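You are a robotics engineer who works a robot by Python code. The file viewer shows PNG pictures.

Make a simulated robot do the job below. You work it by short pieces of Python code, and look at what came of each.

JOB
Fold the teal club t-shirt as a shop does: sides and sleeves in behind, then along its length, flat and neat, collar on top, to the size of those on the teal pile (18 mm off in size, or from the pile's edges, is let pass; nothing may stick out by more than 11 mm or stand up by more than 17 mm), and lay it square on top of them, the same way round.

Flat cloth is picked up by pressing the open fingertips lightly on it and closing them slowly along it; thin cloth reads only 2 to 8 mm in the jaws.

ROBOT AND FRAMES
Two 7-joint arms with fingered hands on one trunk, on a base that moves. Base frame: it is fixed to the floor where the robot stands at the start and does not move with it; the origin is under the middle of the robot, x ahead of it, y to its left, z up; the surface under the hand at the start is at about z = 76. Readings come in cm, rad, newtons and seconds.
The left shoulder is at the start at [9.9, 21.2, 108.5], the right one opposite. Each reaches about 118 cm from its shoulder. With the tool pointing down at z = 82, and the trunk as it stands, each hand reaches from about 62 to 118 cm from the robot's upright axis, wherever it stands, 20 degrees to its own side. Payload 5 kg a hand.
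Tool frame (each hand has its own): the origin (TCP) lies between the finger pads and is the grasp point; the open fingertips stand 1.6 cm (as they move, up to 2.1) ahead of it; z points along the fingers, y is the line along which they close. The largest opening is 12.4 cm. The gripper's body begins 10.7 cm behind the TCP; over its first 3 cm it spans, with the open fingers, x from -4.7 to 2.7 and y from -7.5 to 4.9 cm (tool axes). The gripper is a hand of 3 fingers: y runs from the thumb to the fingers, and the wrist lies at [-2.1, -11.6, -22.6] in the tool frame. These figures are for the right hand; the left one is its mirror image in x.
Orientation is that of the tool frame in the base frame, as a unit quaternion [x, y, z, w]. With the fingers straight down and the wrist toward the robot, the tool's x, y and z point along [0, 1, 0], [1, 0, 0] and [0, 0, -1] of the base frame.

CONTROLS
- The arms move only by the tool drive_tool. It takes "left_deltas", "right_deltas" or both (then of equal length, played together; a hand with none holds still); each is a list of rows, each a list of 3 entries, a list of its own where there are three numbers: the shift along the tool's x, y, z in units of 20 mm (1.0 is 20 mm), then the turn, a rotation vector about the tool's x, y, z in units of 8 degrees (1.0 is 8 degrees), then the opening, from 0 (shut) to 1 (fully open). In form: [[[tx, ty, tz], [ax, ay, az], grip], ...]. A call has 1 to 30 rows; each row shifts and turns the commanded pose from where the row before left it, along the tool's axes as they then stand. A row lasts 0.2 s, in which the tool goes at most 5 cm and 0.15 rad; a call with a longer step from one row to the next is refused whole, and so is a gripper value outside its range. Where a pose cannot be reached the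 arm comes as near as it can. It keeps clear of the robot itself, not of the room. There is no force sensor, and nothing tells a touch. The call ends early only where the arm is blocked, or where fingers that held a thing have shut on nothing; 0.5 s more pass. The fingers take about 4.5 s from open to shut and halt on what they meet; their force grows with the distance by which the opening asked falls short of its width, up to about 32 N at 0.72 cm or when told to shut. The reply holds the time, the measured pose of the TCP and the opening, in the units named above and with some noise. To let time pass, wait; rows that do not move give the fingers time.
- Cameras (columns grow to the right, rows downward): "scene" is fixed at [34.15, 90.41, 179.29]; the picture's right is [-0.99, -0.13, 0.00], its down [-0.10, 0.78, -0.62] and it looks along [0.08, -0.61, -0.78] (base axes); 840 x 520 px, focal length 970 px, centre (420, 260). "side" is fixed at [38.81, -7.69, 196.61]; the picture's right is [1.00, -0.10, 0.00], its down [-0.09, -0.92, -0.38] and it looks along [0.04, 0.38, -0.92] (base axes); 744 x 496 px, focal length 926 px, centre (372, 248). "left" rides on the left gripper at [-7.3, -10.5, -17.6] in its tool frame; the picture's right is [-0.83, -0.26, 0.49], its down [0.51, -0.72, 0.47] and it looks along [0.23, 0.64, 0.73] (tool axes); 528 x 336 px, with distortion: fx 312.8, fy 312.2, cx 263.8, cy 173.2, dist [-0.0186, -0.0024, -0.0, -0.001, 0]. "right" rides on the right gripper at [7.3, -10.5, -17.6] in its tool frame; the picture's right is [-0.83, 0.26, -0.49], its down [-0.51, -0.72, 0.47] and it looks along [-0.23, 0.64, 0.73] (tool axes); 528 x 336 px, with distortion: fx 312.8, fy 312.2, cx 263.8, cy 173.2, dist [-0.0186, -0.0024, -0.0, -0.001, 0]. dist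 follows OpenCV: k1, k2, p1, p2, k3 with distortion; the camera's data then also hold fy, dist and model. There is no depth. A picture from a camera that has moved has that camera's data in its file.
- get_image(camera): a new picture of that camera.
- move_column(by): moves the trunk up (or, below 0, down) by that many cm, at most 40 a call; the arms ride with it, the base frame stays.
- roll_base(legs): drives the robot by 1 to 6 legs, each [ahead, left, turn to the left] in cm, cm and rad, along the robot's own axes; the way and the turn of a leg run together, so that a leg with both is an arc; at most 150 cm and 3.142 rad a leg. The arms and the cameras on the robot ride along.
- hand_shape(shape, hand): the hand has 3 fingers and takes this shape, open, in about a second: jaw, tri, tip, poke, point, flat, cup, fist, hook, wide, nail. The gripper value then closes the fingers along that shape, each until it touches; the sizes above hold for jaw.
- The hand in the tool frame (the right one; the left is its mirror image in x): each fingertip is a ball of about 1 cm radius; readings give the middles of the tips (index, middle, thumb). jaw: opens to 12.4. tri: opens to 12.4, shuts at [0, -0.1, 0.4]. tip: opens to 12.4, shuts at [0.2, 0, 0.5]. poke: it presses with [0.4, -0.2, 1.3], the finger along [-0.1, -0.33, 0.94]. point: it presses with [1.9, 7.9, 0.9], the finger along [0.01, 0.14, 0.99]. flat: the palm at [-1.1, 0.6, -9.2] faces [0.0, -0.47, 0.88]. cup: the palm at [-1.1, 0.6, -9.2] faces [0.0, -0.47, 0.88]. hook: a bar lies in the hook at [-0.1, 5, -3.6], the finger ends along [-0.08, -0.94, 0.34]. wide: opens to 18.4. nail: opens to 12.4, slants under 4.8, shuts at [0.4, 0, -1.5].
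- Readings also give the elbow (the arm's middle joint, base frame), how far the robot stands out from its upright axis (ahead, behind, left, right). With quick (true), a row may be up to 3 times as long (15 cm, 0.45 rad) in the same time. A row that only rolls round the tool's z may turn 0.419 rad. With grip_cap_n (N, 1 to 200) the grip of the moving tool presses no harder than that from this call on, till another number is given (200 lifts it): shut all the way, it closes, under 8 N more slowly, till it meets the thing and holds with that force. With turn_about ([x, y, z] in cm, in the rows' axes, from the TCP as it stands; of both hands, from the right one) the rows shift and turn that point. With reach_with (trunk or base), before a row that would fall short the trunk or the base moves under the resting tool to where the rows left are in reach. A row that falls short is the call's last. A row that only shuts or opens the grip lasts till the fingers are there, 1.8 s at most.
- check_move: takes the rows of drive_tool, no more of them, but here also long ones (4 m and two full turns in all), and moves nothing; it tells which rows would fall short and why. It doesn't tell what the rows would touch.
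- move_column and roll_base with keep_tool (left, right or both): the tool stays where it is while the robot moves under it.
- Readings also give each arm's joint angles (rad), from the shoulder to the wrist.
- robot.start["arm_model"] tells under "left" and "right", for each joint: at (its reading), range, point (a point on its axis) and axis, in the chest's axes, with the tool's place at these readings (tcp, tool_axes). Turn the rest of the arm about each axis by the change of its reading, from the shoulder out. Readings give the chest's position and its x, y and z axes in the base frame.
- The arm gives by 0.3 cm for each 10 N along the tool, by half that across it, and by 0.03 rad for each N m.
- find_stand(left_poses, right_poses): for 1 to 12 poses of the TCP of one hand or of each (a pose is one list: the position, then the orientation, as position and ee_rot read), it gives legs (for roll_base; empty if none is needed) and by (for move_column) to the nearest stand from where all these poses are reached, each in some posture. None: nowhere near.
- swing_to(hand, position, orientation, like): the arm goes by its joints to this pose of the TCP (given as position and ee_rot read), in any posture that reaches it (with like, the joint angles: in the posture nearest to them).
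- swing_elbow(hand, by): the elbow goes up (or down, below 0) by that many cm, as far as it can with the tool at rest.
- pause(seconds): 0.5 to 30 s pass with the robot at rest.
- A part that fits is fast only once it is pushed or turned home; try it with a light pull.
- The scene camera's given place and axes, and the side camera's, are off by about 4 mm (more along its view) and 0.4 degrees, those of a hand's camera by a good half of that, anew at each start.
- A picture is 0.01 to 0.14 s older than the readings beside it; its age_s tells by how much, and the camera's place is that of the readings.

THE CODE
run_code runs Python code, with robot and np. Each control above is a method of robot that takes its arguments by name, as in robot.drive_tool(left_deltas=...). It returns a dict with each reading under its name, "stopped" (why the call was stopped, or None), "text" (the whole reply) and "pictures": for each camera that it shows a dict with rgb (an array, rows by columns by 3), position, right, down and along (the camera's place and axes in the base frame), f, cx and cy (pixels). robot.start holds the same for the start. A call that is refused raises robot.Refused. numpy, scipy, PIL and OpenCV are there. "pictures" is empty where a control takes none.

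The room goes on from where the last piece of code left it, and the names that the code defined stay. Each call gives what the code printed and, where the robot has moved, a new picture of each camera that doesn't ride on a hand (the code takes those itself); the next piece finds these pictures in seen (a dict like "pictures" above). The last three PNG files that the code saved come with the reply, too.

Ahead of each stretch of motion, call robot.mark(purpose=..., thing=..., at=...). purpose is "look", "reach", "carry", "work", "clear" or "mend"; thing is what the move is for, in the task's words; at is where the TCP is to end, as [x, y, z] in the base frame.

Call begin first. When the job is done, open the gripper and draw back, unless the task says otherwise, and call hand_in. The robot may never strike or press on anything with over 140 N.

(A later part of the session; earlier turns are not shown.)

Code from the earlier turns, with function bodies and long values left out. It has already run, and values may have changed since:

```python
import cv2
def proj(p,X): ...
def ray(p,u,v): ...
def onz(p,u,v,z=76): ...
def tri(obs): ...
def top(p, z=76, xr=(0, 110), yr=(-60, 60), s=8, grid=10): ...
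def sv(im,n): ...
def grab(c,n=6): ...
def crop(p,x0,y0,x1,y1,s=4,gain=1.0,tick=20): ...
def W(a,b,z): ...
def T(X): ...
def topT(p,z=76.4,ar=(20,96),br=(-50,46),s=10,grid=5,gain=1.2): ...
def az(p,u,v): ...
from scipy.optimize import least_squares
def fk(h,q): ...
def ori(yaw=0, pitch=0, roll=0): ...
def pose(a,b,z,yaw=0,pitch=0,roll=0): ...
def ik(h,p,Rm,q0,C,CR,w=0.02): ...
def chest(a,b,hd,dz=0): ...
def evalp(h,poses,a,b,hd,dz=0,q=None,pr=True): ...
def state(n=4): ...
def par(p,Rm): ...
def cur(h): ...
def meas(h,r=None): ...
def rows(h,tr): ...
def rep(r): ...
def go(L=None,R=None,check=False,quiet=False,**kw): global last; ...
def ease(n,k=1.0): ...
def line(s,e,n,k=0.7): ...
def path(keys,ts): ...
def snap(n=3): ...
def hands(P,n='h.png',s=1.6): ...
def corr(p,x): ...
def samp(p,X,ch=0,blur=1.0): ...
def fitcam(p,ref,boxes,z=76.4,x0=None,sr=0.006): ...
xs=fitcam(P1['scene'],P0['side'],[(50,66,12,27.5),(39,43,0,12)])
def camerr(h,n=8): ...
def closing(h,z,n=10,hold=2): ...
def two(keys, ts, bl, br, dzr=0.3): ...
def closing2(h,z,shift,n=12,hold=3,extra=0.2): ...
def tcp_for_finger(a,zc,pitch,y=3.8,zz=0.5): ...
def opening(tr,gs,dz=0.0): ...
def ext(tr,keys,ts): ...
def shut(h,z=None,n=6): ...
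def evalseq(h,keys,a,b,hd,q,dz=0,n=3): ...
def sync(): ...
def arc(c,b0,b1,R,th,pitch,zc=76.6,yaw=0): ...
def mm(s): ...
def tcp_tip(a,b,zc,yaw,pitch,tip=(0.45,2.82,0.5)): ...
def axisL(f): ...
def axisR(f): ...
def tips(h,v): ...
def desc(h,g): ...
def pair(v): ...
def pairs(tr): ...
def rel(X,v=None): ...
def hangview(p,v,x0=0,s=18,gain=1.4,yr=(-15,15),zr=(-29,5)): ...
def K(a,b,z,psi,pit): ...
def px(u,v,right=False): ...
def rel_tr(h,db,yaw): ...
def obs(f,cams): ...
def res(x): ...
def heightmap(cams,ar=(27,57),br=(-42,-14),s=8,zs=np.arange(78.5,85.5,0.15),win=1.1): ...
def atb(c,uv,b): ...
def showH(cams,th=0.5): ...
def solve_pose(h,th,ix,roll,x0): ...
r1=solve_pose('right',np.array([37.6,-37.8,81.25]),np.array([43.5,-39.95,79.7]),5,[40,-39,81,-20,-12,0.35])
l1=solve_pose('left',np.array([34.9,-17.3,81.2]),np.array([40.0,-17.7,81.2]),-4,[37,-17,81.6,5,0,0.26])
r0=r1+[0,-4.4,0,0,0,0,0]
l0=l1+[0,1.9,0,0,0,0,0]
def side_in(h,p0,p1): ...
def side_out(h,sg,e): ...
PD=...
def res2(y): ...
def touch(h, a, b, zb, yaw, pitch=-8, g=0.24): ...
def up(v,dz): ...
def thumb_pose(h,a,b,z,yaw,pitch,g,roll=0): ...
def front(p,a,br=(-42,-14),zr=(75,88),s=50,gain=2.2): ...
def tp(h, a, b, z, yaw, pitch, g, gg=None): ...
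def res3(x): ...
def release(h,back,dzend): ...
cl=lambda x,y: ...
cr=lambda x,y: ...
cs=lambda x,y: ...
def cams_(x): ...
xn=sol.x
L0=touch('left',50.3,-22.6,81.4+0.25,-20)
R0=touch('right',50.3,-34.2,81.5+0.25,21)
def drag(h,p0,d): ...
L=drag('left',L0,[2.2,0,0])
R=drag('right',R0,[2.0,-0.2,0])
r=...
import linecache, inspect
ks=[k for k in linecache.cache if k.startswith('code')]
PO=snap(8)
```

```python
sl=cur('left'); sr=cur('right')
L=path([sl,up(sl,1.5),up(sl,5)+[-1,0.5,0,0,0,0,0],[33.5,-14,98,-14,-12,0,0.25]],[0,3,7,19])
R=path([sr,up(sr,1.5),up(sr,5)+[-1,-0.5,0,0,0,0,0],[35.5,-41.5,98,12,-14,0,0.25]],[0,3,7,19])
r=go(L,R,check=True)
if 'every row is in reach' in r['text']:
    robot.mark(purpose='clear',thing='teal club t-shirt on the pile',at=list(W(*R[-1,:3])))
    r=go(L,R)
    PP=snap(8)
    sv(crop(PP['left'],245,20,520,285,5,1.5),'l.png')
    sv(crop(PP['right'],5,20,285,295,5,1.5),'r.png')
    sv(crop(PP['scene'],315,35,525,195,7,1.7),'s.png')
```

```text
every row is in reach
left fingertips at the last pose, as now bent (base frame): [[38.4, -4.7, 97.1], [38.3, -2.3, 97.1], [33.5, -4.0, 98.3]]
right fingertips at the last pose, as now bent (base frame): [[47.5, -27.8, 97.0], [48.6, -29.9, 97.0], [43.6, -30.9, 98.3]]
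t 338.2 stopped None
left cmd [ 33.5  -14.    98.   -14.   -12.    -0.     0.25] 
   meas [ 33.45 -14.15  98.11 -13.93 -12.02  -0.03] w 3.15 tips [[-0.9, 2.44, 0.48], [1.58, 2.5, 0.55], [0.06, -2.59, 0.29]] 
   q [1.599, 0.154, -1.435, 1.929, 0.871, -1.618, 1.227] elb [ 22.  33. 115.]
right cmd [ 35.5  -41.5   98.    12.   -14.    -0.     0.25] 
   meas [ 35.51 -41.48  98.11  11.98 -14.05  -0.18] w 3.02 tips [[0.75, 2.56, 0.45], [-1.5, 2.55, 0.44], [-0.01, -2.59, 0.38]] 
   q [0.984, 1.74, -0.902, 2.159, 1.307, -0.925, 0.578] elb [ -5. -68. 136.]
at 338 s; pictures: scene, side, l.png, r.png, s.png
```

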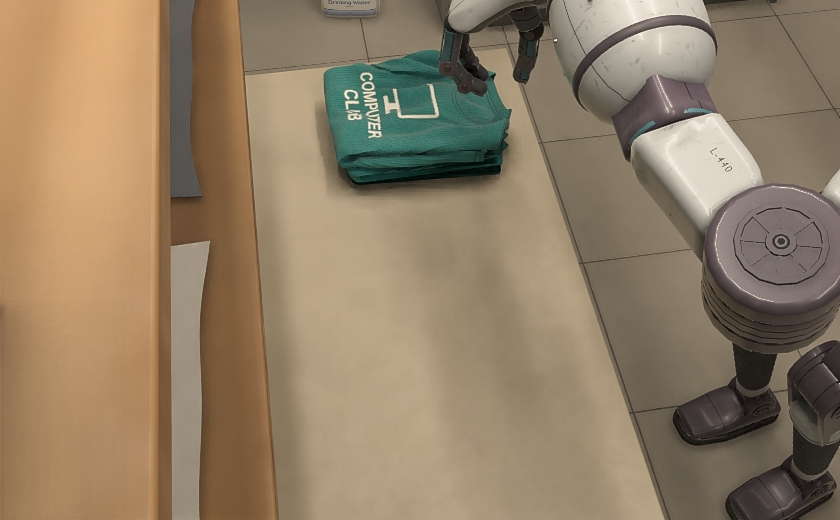

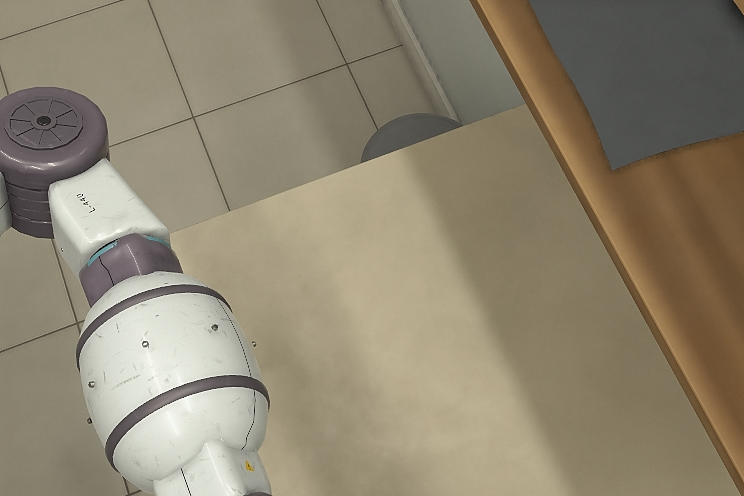

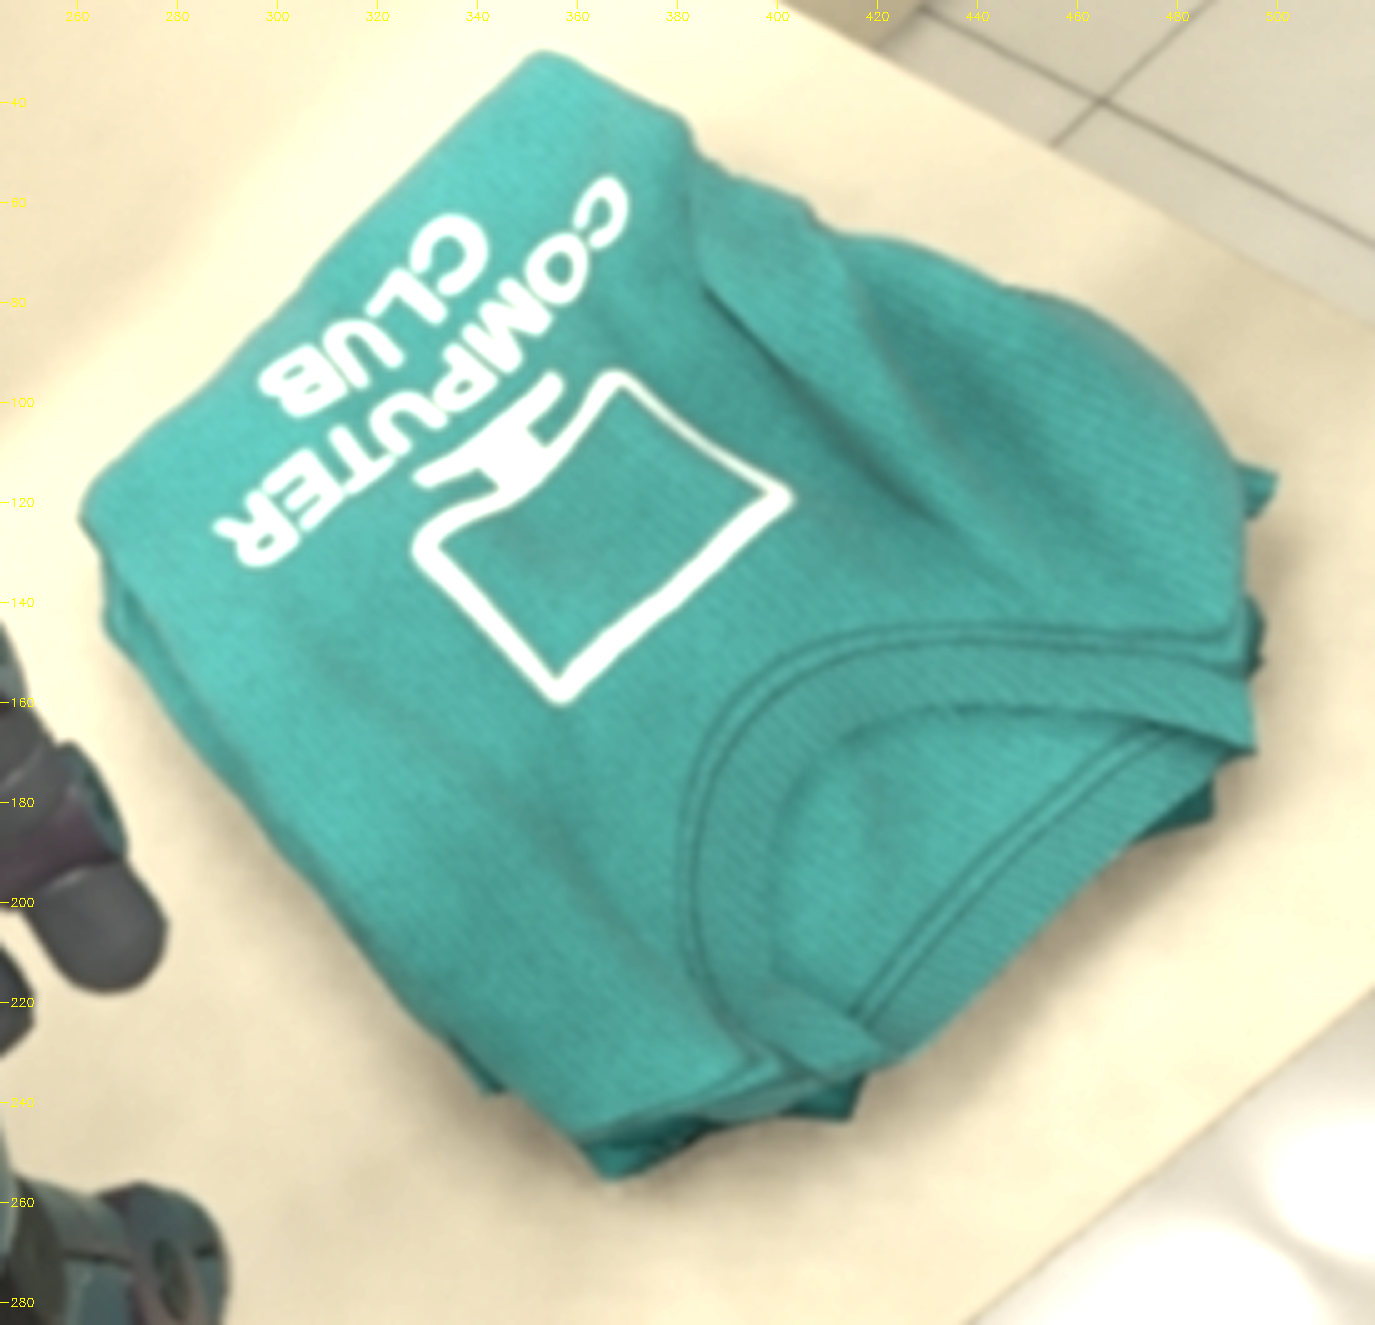

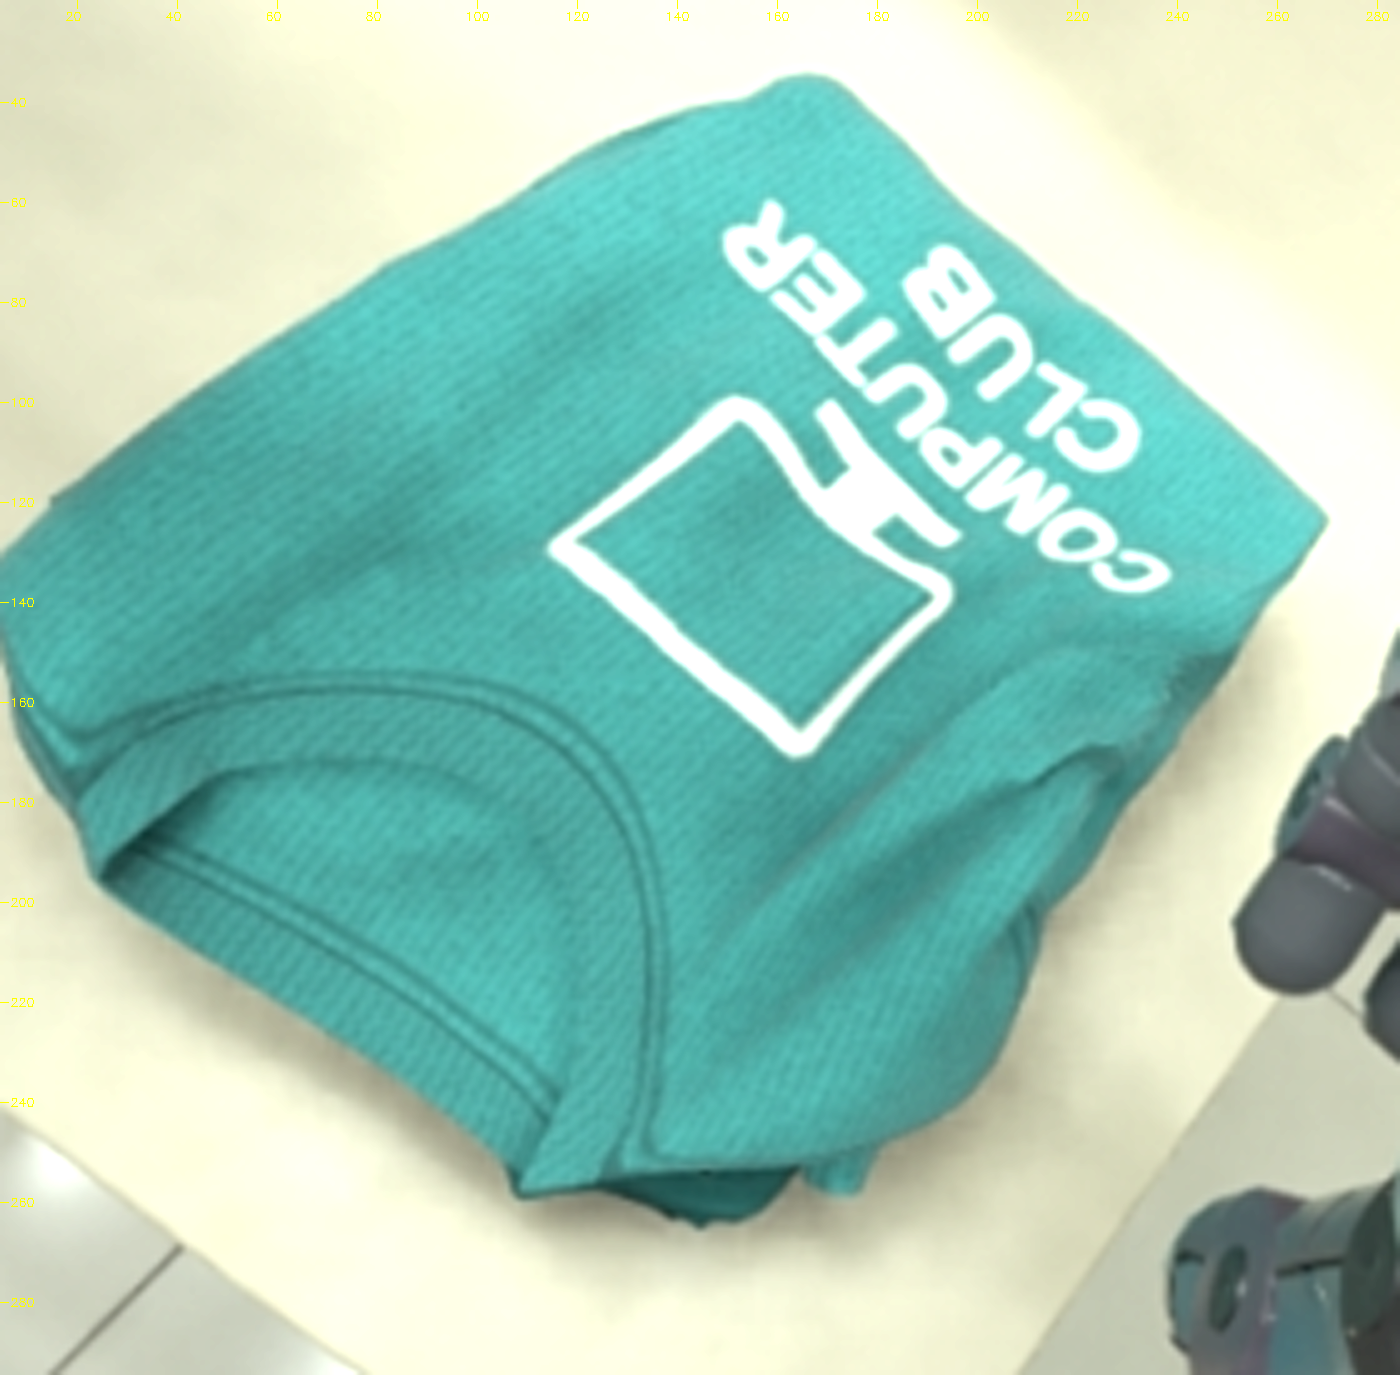

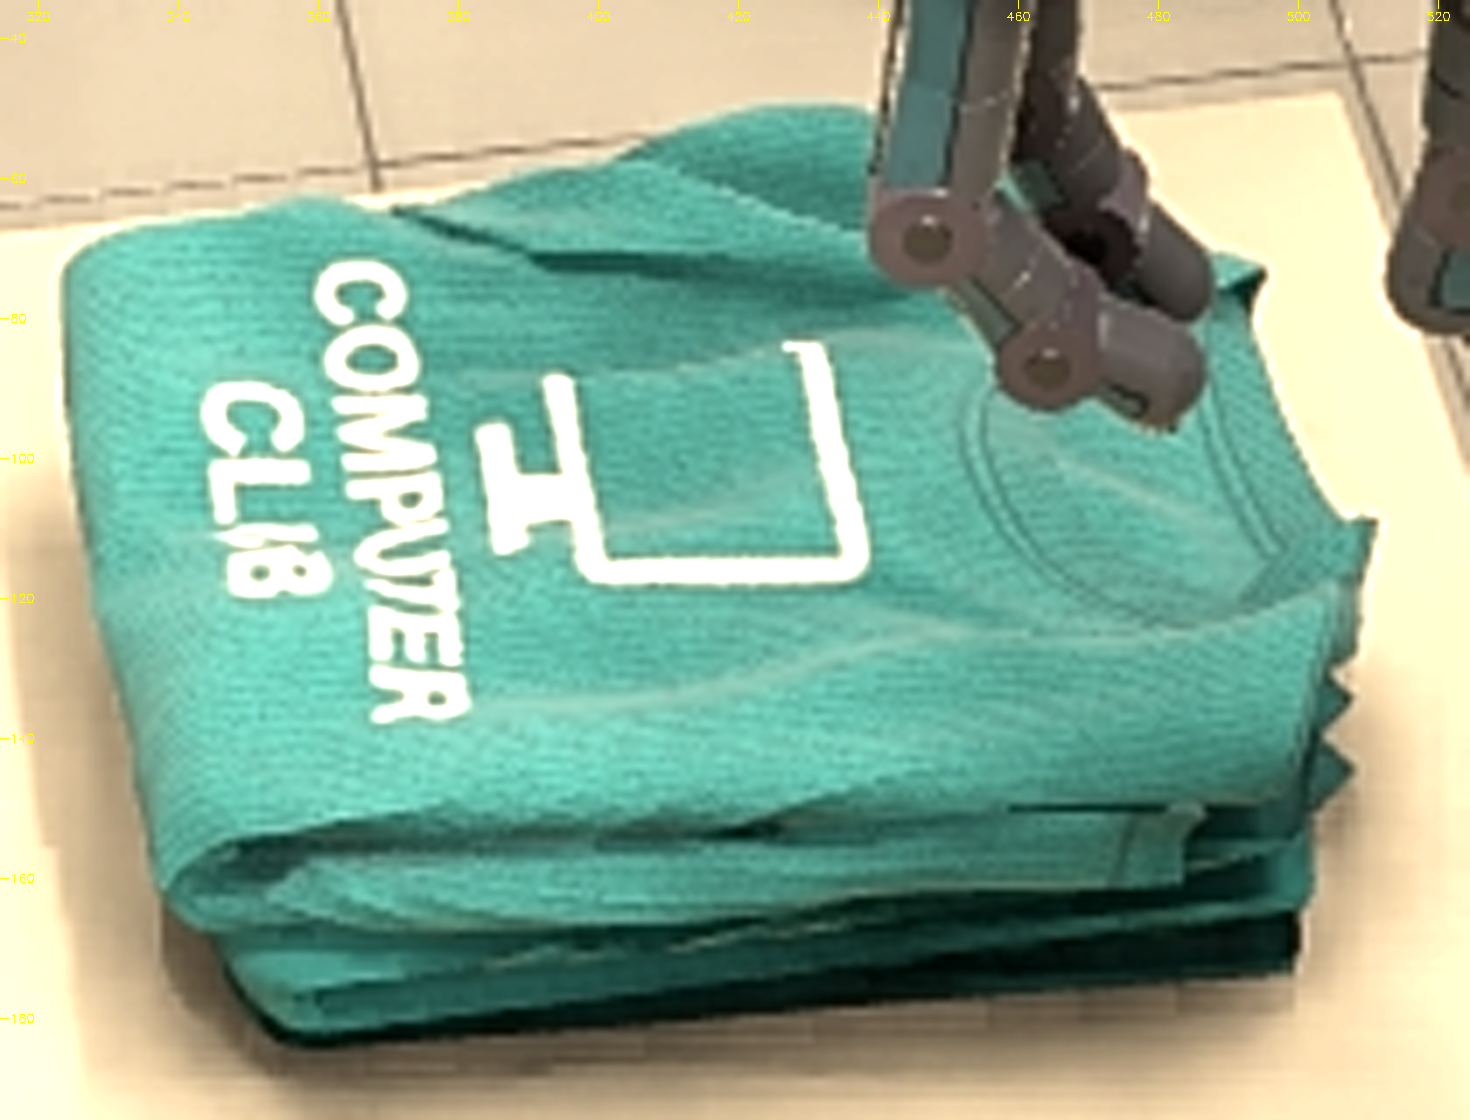

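```python
S=corr(PP['scene'],xs)
cl=lambda x,y:(245+x/5-.5,20+y/5-.5); cr=lambda x,y:(5+x/5-.5,20+y/5-.5); cs=lambda x,y:(315+x/7-.5,35+y/7-.5)
F={'monNL':((560,692),(560,546),(856,569)),'monNR':((783,497),(797,747),None),'monFL':((425,548),(737,409),(598,570)),'colR':((1255,751),(521,1195),(1266,271)),'colL':((888,1060),(102,878),(1377,520)),
'stL':((421,478),(829,408),(508,543)),'stR':((554,380),(952,538),(492,430))}
X2={'hemL':((487,1092),(52,498),(1200,812)),'hemR':((1278,474),(858,1190),None),'neckR':((1232,632),(650,1155),None),'farR':((540,50),(1328,520),(70,262)),'farL':((80,510),(800,74),(165,880)),'ridge2':((822,232),(1080,752),(630,160))}
def cams_(x): return corr(PP['left'],x[:6]),corr(PP['right'],x[6:]),S
sol=least_squares(res,xn); xp=sol.x; print(xp.round(4)); cams=cams_(xp); camsP=cams
for n,f in {**F,**X2}.items():
    X,e=tri(obs(f,cams)); print(n,T(X).round(2),np.abs(e).max())
showH(cams,0.45)
for uv,bs in(((358,63),(-35,-36,-37)),((390,60),(-35.5,-36.5)),((405,57),(-35.5,-36.5)),((420,50),(-36,-37,-38)),((430,49.5),(-36,-37,-38))): print(uv,[atb(S,uv,b) for b in bs])
sv(np.hstack([topT(c,81.5,(24,58),(-43,-14),22,5,1.4) for c in cams[:2]]),'t.png')
```

```text
[-0.0964 -0.3453  0.3813 -0.0013 -0.0017  0.0153 -0.0107  0.0913  0.0489  0.0008  0.0052 -0.0119]
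monNL [ 39.63 -24.9   81.86] 0.5
monNR [ 39.5  -31.72  82.12] 0.2
monFL [ 44.91 -25.22  82.25] 0.4
colR [ 28.91 -33.96  80.63] 0.4
colL [ 28.75 -24.13  82.24] 0.9
stL [ 46.64 -26.53  82.05] 0.2
stR [ 46.46 -30.76  81.41] 0.3
hemL [ 33.75 -17.38  81.22] 0.8
hemR [ 33.08 -39.43  79.85] 0.8
neckR [ 30.9  -35.38  81.39] 0.4
farR [ 54.81 -37.74  81.31] 0.8
farL [ 54.56 -19.23  80.79] 2.0
ridge2 [ 42.95 -36.45  83.84] 2.7
       -18   -20   -22   -24   -26   -28   -30   -32   -34   -36   -38   -40
  55     .  80.8  80.5  79.9  79.9  80.2  80.8  80.9  80.9  81.2  81.4     .
  54     .  80.8     .     .  82.3     .  81.2  81.8  81.1  81.2  81.5     .
  53     .  80.9     .  82.4  82.3  81.4  81.4  81.8  81.8  81.4  81.7     .
  52  79.7     .     .  82.3  82.3  81.2  81.4  81.8  81.8  81.8  81.7     .
  51  79.9     .  82.0  82.1  82.1  81.2  81.4  81.8  81.8  82.0  81.7     .
  50  79.9     .  82.0  82.0  82.1  81.2  81.2  81.7  81.8  82.3  81.7     .
  49     .  81.8  82.0  81.8  81.7  81.2  81.2  81.5  81.8  82.3     .     .
  48  81.7  81.8  81.8  81.8  81.5  81.4  81.2  81.5  82.0  82.3     .     .
  47  79.6  81.8  81.8  81.8  81.7  81.4  81.2  81.5  82.0     .     .     .
  46  79.4     .  81.8  82.3  82.1  81.4  81.4  81.7  81.8     .     .     .
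  45  79.4     .  82.3  82.3  82.1  81.4  81.5  81.7     .     .     .     .
  44     .     .  82.3  82.1  82.1  81.5  81.5  81.7     .     .     .     .
  43     .     .  82.1  82.1  82.1  81.7  81.5  81.7  82.9     .     .     .
  42  81.5     .  82.0  82.0  82.1  82.1  81.8  81.7  82.9     .     .  82.0
  41  81.5     .  82.0  82.0  82.0  82.1  82.1  82.0  82.7     .     .  82.1
  40  81.4     .  81.8  82.0  82.1  82.1  82.1  82.0  82.6  83.2     .  82.1
  39  81.4     .  82.0  82.0  82.1  82.1  82.1  82.0  82.6  82.9     .  82.0
  38  81.4     .     .  82.0  82.1  82.1  82.1  82.0  82.4     .     .     .
  37     .     .     .  82.0  82.1  82.0  82.1  82.0     .     .     .     .
  36     .     .     .  81.1  81.4     .     .     .     .     .     .     .
  35     .     .     .  81.1  81.1     .     .     .     .     .     .     .
  34     .     .     .  81.1  80.9     .     .     .     .     .     .     .
  33     .     .     .     .  80.8     .     .     .     .     .     .     .
  32     .     .     .     .  80.8  79.6     .     .     .  78.5     .     .
  31     .     .     .     .  80.6  79.6  78.5     .     .     .     .     .
  30     .     .     .     .  79.9  79.6  78.5     .     .     .     .     .
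  29     .     .     .     .  79.3  78.7  78.5     .     .     .     .     .
(358, 63) [array([ 49.8, -35. ,  84.6]), array([ 49.7, -36. ,  83.7]), array([ 49.6, -37. ,  82.9])]
(390, 60) [array([ 44.9, -35.5,  84.1]), array([ 44.8, -36.5,  83.2])]
(405, 57) [array([ 42.6, -35.5,  84.3]), array([ 42.5, -36.5,  83.5])]
(420, 50) [array([ 40.3, -36. ,  85. ]), array([ 40.1, -37. ,  84.1]), array([ 40. , -38. ,  83.3])]
(430, 49.5) [array([ 38.8, -36. ,  84.8]), array([ 38.6, -37. ,  84. ]), array([ 38.4, -38. ,  83.2])]
at 338 s; pictures: t.png
```

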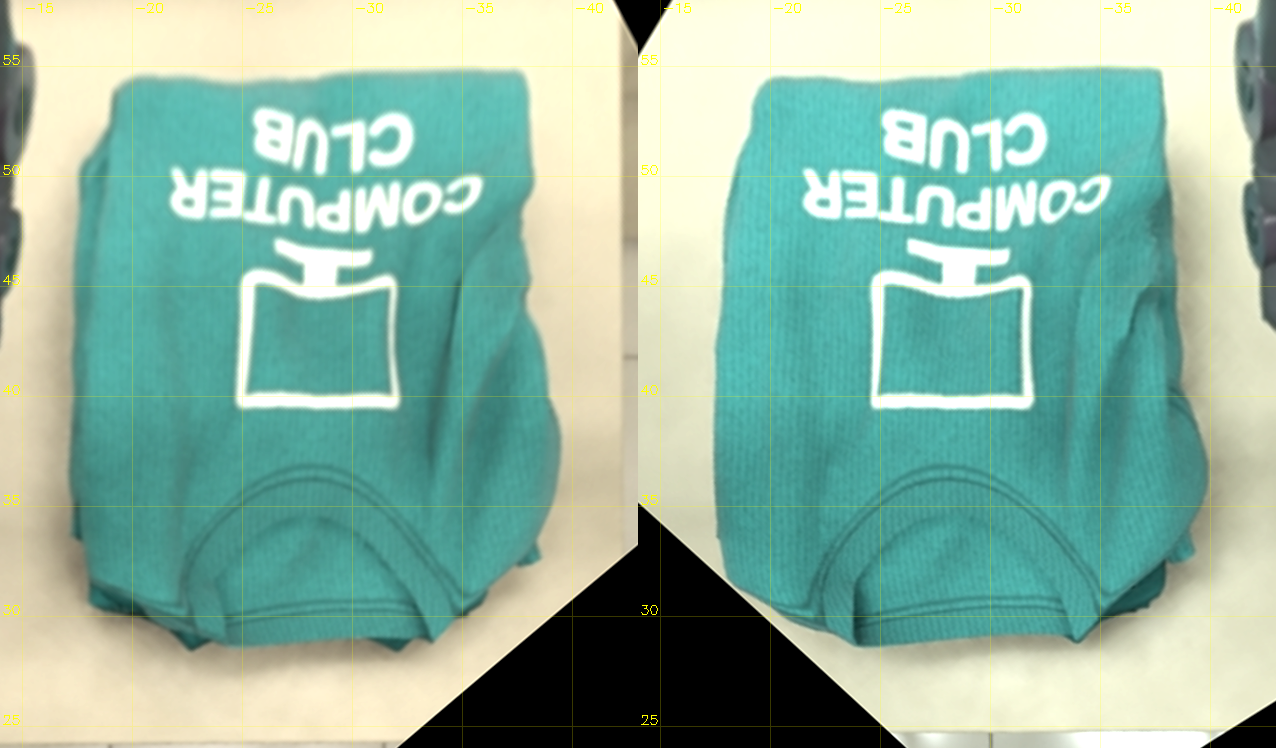

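```python
p=PP['right']
im=crop(p,150,110,275,275,8,1.0)
g=cv2.cvtColor(im,cv2.COLOR_RGB2LAB); g[...,0]=cv2.createCLAHE(4,(4,4)).apply(g[...,0]); sv(cv2.cvtColor(g,cv2.COLOR_LAB2RGB),'r.png')
st=robot.start['pictures']
sv(np.hstack([topT(st['scene'],76.4,(20,90),(-45,45),9,5,1.3),topT(st['side'],76.4,(20,90),(-45,45),9,5,1.3)]),'o.png')
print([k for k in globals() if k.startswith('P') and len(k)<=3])
```

```text
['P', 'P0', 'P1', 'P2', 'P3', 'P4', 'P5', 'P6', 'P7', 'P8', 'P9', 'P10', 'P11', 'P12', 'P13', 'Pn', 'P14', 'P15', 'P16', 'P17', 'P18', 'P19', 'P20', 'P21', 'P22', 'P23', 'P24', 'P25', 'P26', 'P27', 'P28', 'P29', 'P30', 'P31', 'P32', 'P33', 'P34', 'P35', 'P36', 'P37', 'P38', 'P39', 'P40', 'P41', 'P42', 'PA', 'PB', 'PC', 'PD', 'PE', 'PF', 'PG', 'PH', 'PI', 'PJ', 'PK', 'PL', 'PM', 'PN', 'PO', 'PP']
at 338 s; pictures: r.png, o.png
```

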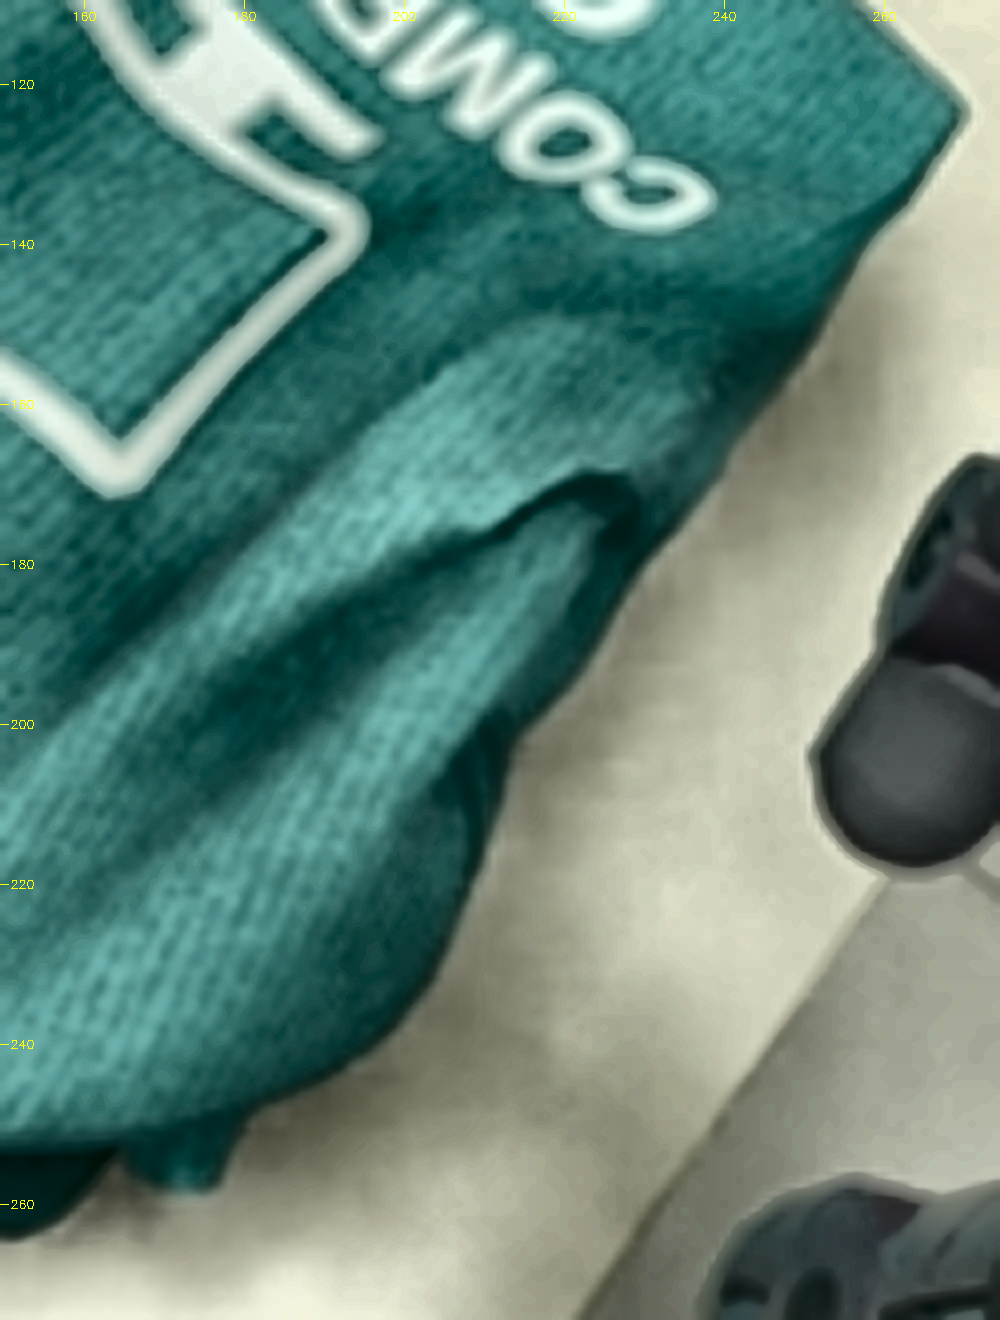

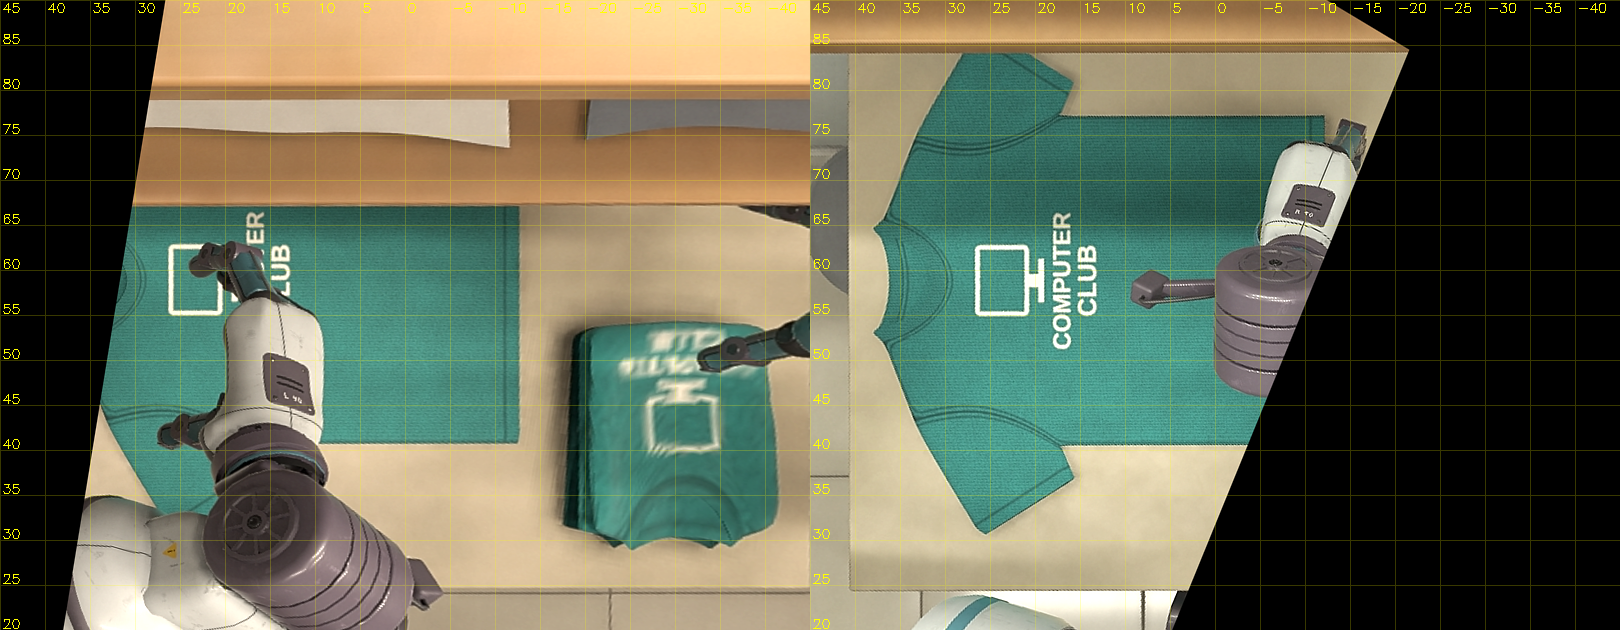

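```python
ks=sorted([k for k in linecache.cache if k.startswith('code')],key=lambda s:int(s[4:]))
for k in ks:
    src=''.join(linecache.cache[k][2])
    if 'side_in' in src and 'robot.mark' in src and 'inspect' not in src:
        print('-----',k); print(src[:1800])
ims=[]
for n in 'ABCDEFGHNP':
    p=globals()['P'+n]
    im=crop(p['scene'],315,30,525,195,2,1.6); cv2.putText(im,n,(380,40),0,1,(255,0,0),2); ims.append(im)
sv(np.vstack([np.hstack(ims[:4]),np.hstack(ims[4:8]),np.hstack(ims[8:]+[ims[0]*0]*2)]),'o.png')
```

```text
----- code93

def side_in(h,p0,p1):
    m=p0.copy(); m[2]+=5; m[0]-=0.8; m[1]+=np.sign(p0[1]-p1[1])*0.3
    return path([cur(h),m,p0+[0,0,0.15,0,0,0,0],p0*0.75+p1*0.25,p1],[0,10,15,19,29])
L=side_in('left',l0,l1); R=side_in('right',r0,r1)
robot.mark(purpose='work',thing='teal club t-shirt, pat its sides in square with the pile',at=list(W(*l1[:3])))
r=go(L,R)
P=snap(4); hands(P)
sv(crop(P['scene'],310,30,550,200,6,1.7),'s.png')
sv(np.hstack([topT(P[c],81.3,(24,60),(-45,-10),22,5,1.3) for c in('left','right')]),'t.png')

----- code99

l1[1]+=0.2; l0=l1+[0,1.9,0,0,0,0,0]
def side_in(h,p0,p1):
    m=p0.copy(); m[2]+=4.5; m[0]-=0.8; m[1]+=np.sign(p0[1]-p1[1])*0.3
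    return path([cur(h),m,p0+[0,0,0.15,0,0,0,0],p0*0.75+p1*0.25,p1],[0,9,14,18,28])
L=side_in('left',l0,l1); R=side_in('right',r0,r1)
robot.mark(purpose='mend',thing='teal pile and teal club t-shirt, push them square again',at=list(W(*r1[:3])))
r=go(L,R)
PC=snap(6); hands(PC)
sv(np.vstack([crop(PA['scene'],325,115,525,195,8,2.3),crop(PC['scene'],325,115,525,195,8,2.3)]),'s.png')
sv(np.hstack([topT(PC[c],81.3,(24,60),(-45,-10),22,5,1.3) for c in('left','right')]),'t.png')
at 338 s; pictures: o.png
```

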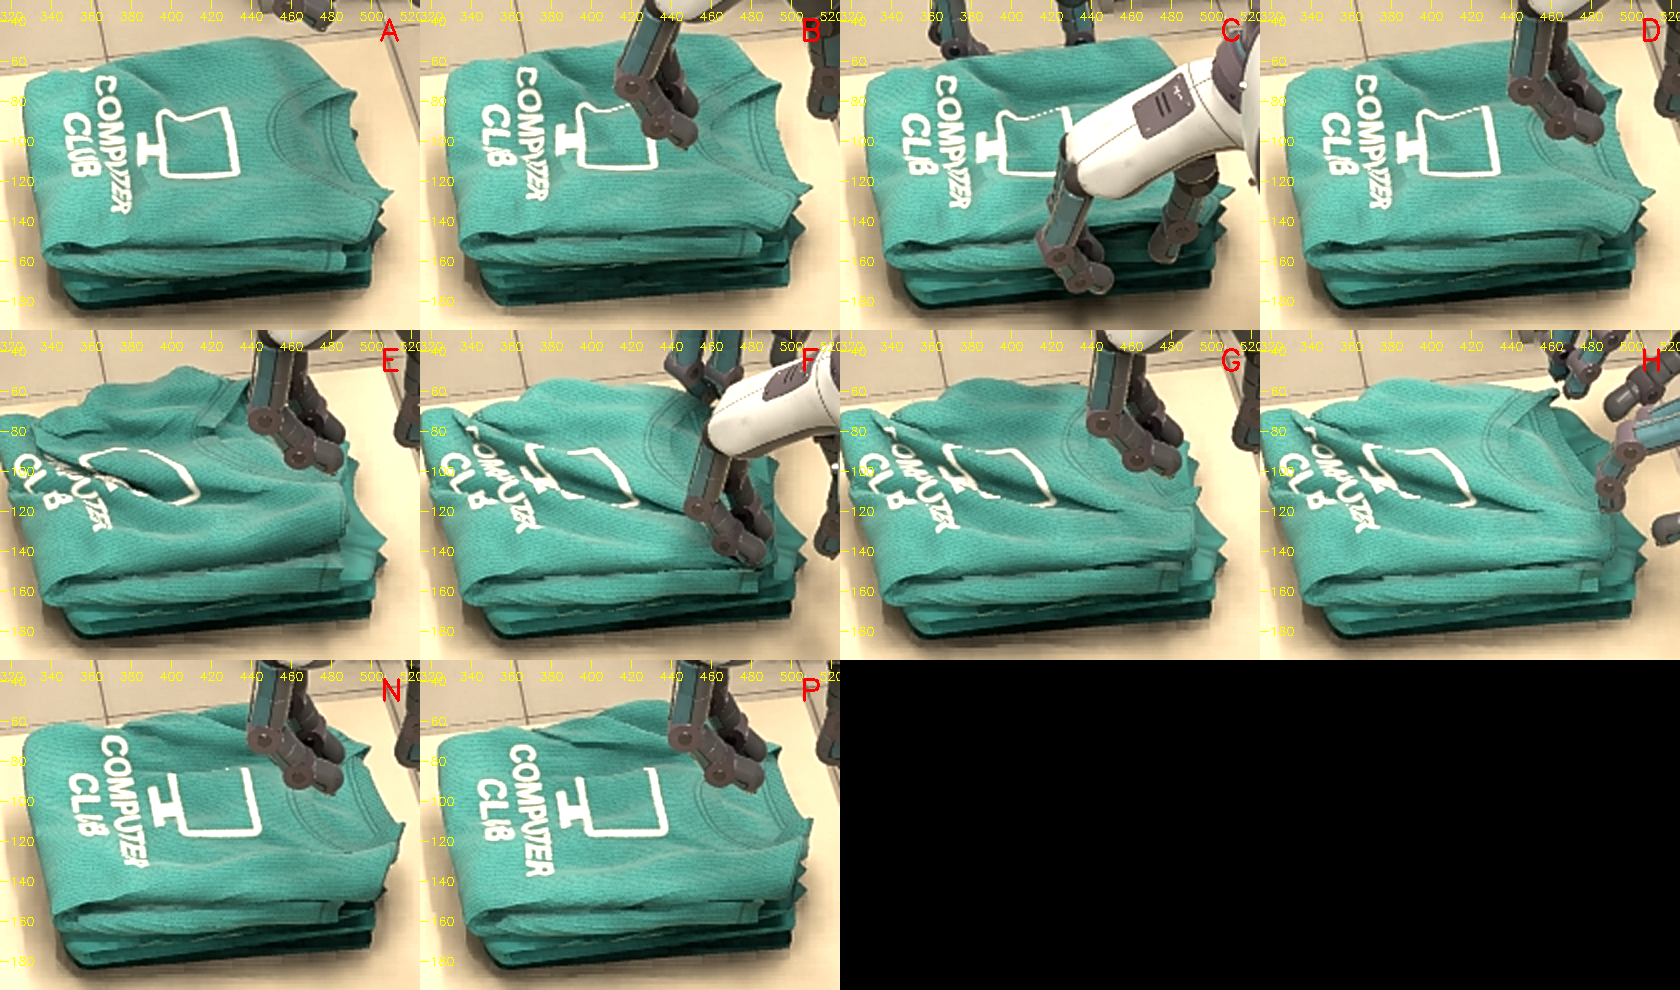

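```python
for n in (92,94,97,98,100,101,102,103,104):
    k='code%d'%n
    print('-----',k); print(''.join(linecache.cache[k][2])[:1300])
print(l0,l1,r0,r1)
sv(np.hstack([crop(PD['right'],100,100,280,290,4,1.5),crop(PP['right'],100,100,280,290,4,1.5)]),'r.png')
sv(np.hstack([crop(PD['left'],330,20,520,190,4,1.5),crop(PP['left'],330,20,520,190,4,1.5)]),'l.png')
```

```text
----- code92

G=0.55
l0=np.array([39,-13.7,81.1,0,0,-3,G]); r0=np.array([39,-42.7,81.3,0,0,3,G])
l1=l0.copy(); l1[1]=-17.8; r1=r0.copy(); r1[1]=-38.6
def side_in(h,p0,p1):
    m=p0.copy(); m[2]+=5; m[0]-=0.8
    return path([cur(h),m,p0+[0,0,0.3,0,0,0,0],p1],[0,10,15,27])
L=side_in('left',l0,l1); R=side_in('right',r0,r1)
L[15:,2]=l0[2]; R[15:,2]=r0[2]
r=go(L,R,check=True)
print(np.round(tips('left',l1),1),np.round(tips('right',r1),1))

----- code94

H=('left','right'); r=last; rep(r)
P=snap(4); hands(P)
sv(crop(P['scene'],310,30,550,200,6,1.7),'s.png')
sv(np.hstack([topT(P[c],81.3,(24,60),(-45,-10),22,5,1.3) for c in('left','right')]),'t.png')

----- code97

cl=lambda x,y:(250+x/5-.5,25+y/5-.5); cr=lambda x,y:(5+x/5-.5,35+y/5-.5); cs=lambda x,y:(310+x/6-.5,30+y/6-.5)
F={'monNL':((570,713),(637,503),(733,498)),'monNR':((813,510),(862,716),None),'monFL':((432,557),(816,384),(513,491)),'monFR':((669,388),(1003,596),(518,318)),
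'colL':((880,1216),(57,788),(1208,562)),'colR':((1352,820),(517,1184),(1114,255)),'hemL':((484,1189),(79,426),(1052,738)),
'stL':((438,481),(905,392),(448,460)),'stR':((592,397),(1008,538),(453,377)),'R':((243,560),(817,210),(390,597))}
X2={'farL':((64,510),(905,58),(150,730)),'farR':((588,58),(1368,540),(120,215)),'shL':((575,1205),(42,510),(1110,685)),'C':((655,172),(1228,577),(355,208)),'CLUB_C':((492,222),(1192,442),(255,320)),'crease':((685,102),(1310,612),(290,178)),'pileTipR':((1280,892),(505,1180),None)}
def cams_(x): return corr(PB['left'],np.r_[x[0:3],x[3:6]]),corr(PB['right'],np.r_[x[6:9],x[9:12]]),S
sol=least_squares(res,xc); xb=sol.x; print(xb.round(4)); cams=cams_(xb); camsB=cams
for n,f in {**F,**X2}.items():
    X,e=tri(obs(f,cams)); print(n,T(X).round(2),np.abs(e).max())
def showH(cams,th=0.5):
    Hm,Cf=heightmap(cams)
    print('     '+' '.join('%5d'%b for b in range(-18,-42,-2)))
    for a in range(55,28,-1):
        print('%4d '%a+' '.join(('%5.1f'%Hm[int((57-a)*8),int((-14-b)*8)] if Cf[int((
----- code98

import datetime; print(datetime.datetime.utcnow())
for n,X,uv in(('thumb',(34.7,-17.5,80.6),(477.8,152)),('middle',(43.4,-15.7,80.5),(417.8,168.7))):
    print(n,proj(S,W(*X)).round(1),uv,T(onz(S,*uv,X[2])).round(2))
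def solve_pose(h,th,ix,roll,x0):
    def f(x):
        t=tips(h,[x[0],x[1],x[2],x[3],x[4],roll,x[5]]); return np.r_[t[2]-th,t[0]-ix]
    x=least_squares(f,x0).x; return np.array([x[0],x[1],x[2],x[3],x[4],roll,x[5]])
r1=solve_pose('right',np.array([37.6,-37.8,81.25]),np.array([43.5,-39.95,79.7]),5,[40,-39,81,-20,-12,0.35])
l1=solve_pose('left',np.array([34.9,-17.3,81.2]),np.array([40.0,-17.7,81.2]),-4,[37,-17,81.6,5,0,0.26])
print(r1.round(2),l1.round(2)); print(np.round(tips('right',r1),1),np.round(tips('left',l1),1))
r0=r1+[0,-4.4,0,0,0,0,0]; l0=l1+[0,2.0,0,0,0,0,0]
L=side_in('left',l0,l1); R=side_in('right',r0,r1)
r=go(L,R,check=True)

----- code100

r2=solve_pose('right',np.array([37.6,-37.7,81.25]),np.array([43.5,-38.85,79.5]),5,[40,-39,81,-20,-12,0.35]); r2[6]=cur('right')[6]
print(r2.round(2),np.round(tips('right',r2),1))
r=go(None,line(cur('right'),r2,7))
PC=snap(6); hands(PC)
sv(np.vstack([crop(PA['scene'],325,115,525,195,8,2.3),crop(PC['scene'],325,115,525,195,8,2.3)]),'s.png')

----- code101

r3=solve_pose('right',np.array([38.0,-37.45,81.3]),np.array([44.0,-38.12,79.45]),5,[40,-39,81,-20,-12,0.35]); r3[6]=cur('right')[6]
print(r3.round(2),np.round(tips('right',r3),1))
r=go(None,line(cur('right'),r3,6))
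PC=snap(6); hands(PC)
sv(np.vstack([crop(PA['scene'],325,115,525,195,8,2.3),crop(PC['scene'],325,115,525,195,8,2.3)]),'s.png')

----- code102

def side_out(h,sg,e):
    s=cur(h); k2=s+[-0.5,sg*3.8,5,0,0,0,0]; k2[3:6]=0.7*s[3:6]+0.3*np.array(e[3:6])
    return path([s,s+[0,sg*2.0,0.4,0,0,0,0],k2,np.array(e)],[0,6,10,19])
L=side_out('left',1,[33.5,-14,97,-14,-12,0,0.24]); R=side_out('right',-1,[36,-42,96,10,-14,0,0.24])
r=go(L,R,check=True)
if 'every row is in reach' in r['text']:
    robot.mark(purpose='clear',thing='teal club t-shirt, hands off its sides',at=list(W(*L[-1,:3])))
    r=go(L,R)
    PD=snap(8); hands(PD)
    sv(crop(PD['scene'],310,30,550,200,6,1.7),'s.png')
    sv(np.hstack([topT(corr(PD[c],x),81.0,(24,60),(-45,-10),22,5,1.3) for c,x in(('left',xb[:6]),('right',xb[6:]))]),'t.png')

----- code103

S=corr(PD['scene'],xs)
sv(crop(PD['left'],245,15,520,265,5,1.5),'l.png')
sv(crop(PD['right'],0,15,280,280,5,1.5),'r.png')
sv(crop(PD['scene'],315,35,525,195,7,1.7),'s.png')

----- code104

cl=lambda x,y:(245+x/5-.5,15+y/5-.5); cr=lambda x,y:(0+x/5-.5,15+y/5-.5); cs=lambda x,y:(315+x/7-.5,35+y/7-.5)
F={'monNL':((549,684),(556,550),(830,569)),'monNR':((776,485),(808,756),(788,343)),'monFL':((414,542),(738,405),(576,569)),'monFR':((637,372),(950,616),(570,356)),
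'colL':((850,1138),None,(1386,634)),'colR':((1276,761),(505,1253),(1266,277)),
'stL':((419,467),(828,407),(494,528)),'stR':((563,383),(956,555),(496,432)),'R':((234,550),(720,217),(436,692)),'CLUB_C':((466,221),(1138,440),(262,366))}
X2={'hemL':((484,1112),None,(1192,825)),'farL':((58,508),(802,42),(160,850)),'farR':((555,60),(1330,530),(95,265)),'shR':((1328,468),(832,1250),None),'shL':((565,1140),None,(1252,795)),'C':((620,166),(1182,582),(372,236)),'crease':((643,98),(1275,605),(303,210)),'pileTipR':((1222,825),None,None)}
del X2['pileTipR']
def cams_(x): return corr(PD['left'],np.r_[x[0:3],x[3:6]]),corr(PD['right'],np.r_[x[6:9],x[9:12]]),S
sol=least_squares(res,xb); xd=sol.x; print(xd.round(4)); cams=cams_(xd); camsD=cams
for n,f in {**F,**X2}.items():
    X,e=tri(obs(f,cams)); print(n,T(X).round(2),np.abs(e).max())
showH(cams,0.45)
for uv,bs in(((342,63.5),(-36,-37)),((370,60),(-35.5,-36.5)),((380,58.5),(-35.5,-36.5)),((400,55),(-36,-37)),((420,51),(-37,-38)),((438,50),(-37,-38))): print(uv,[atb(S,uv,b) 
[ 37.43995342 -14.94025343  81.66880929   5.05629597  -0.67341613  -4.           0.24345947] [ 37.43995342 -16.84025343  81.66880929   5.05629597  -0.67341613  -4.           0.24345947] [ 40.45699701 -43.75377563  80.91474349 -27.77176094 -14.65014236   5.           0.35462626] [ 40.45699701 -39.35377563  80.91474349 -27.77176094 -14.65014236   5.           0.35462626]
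at 338 s; pictures: r.png, l.png
```

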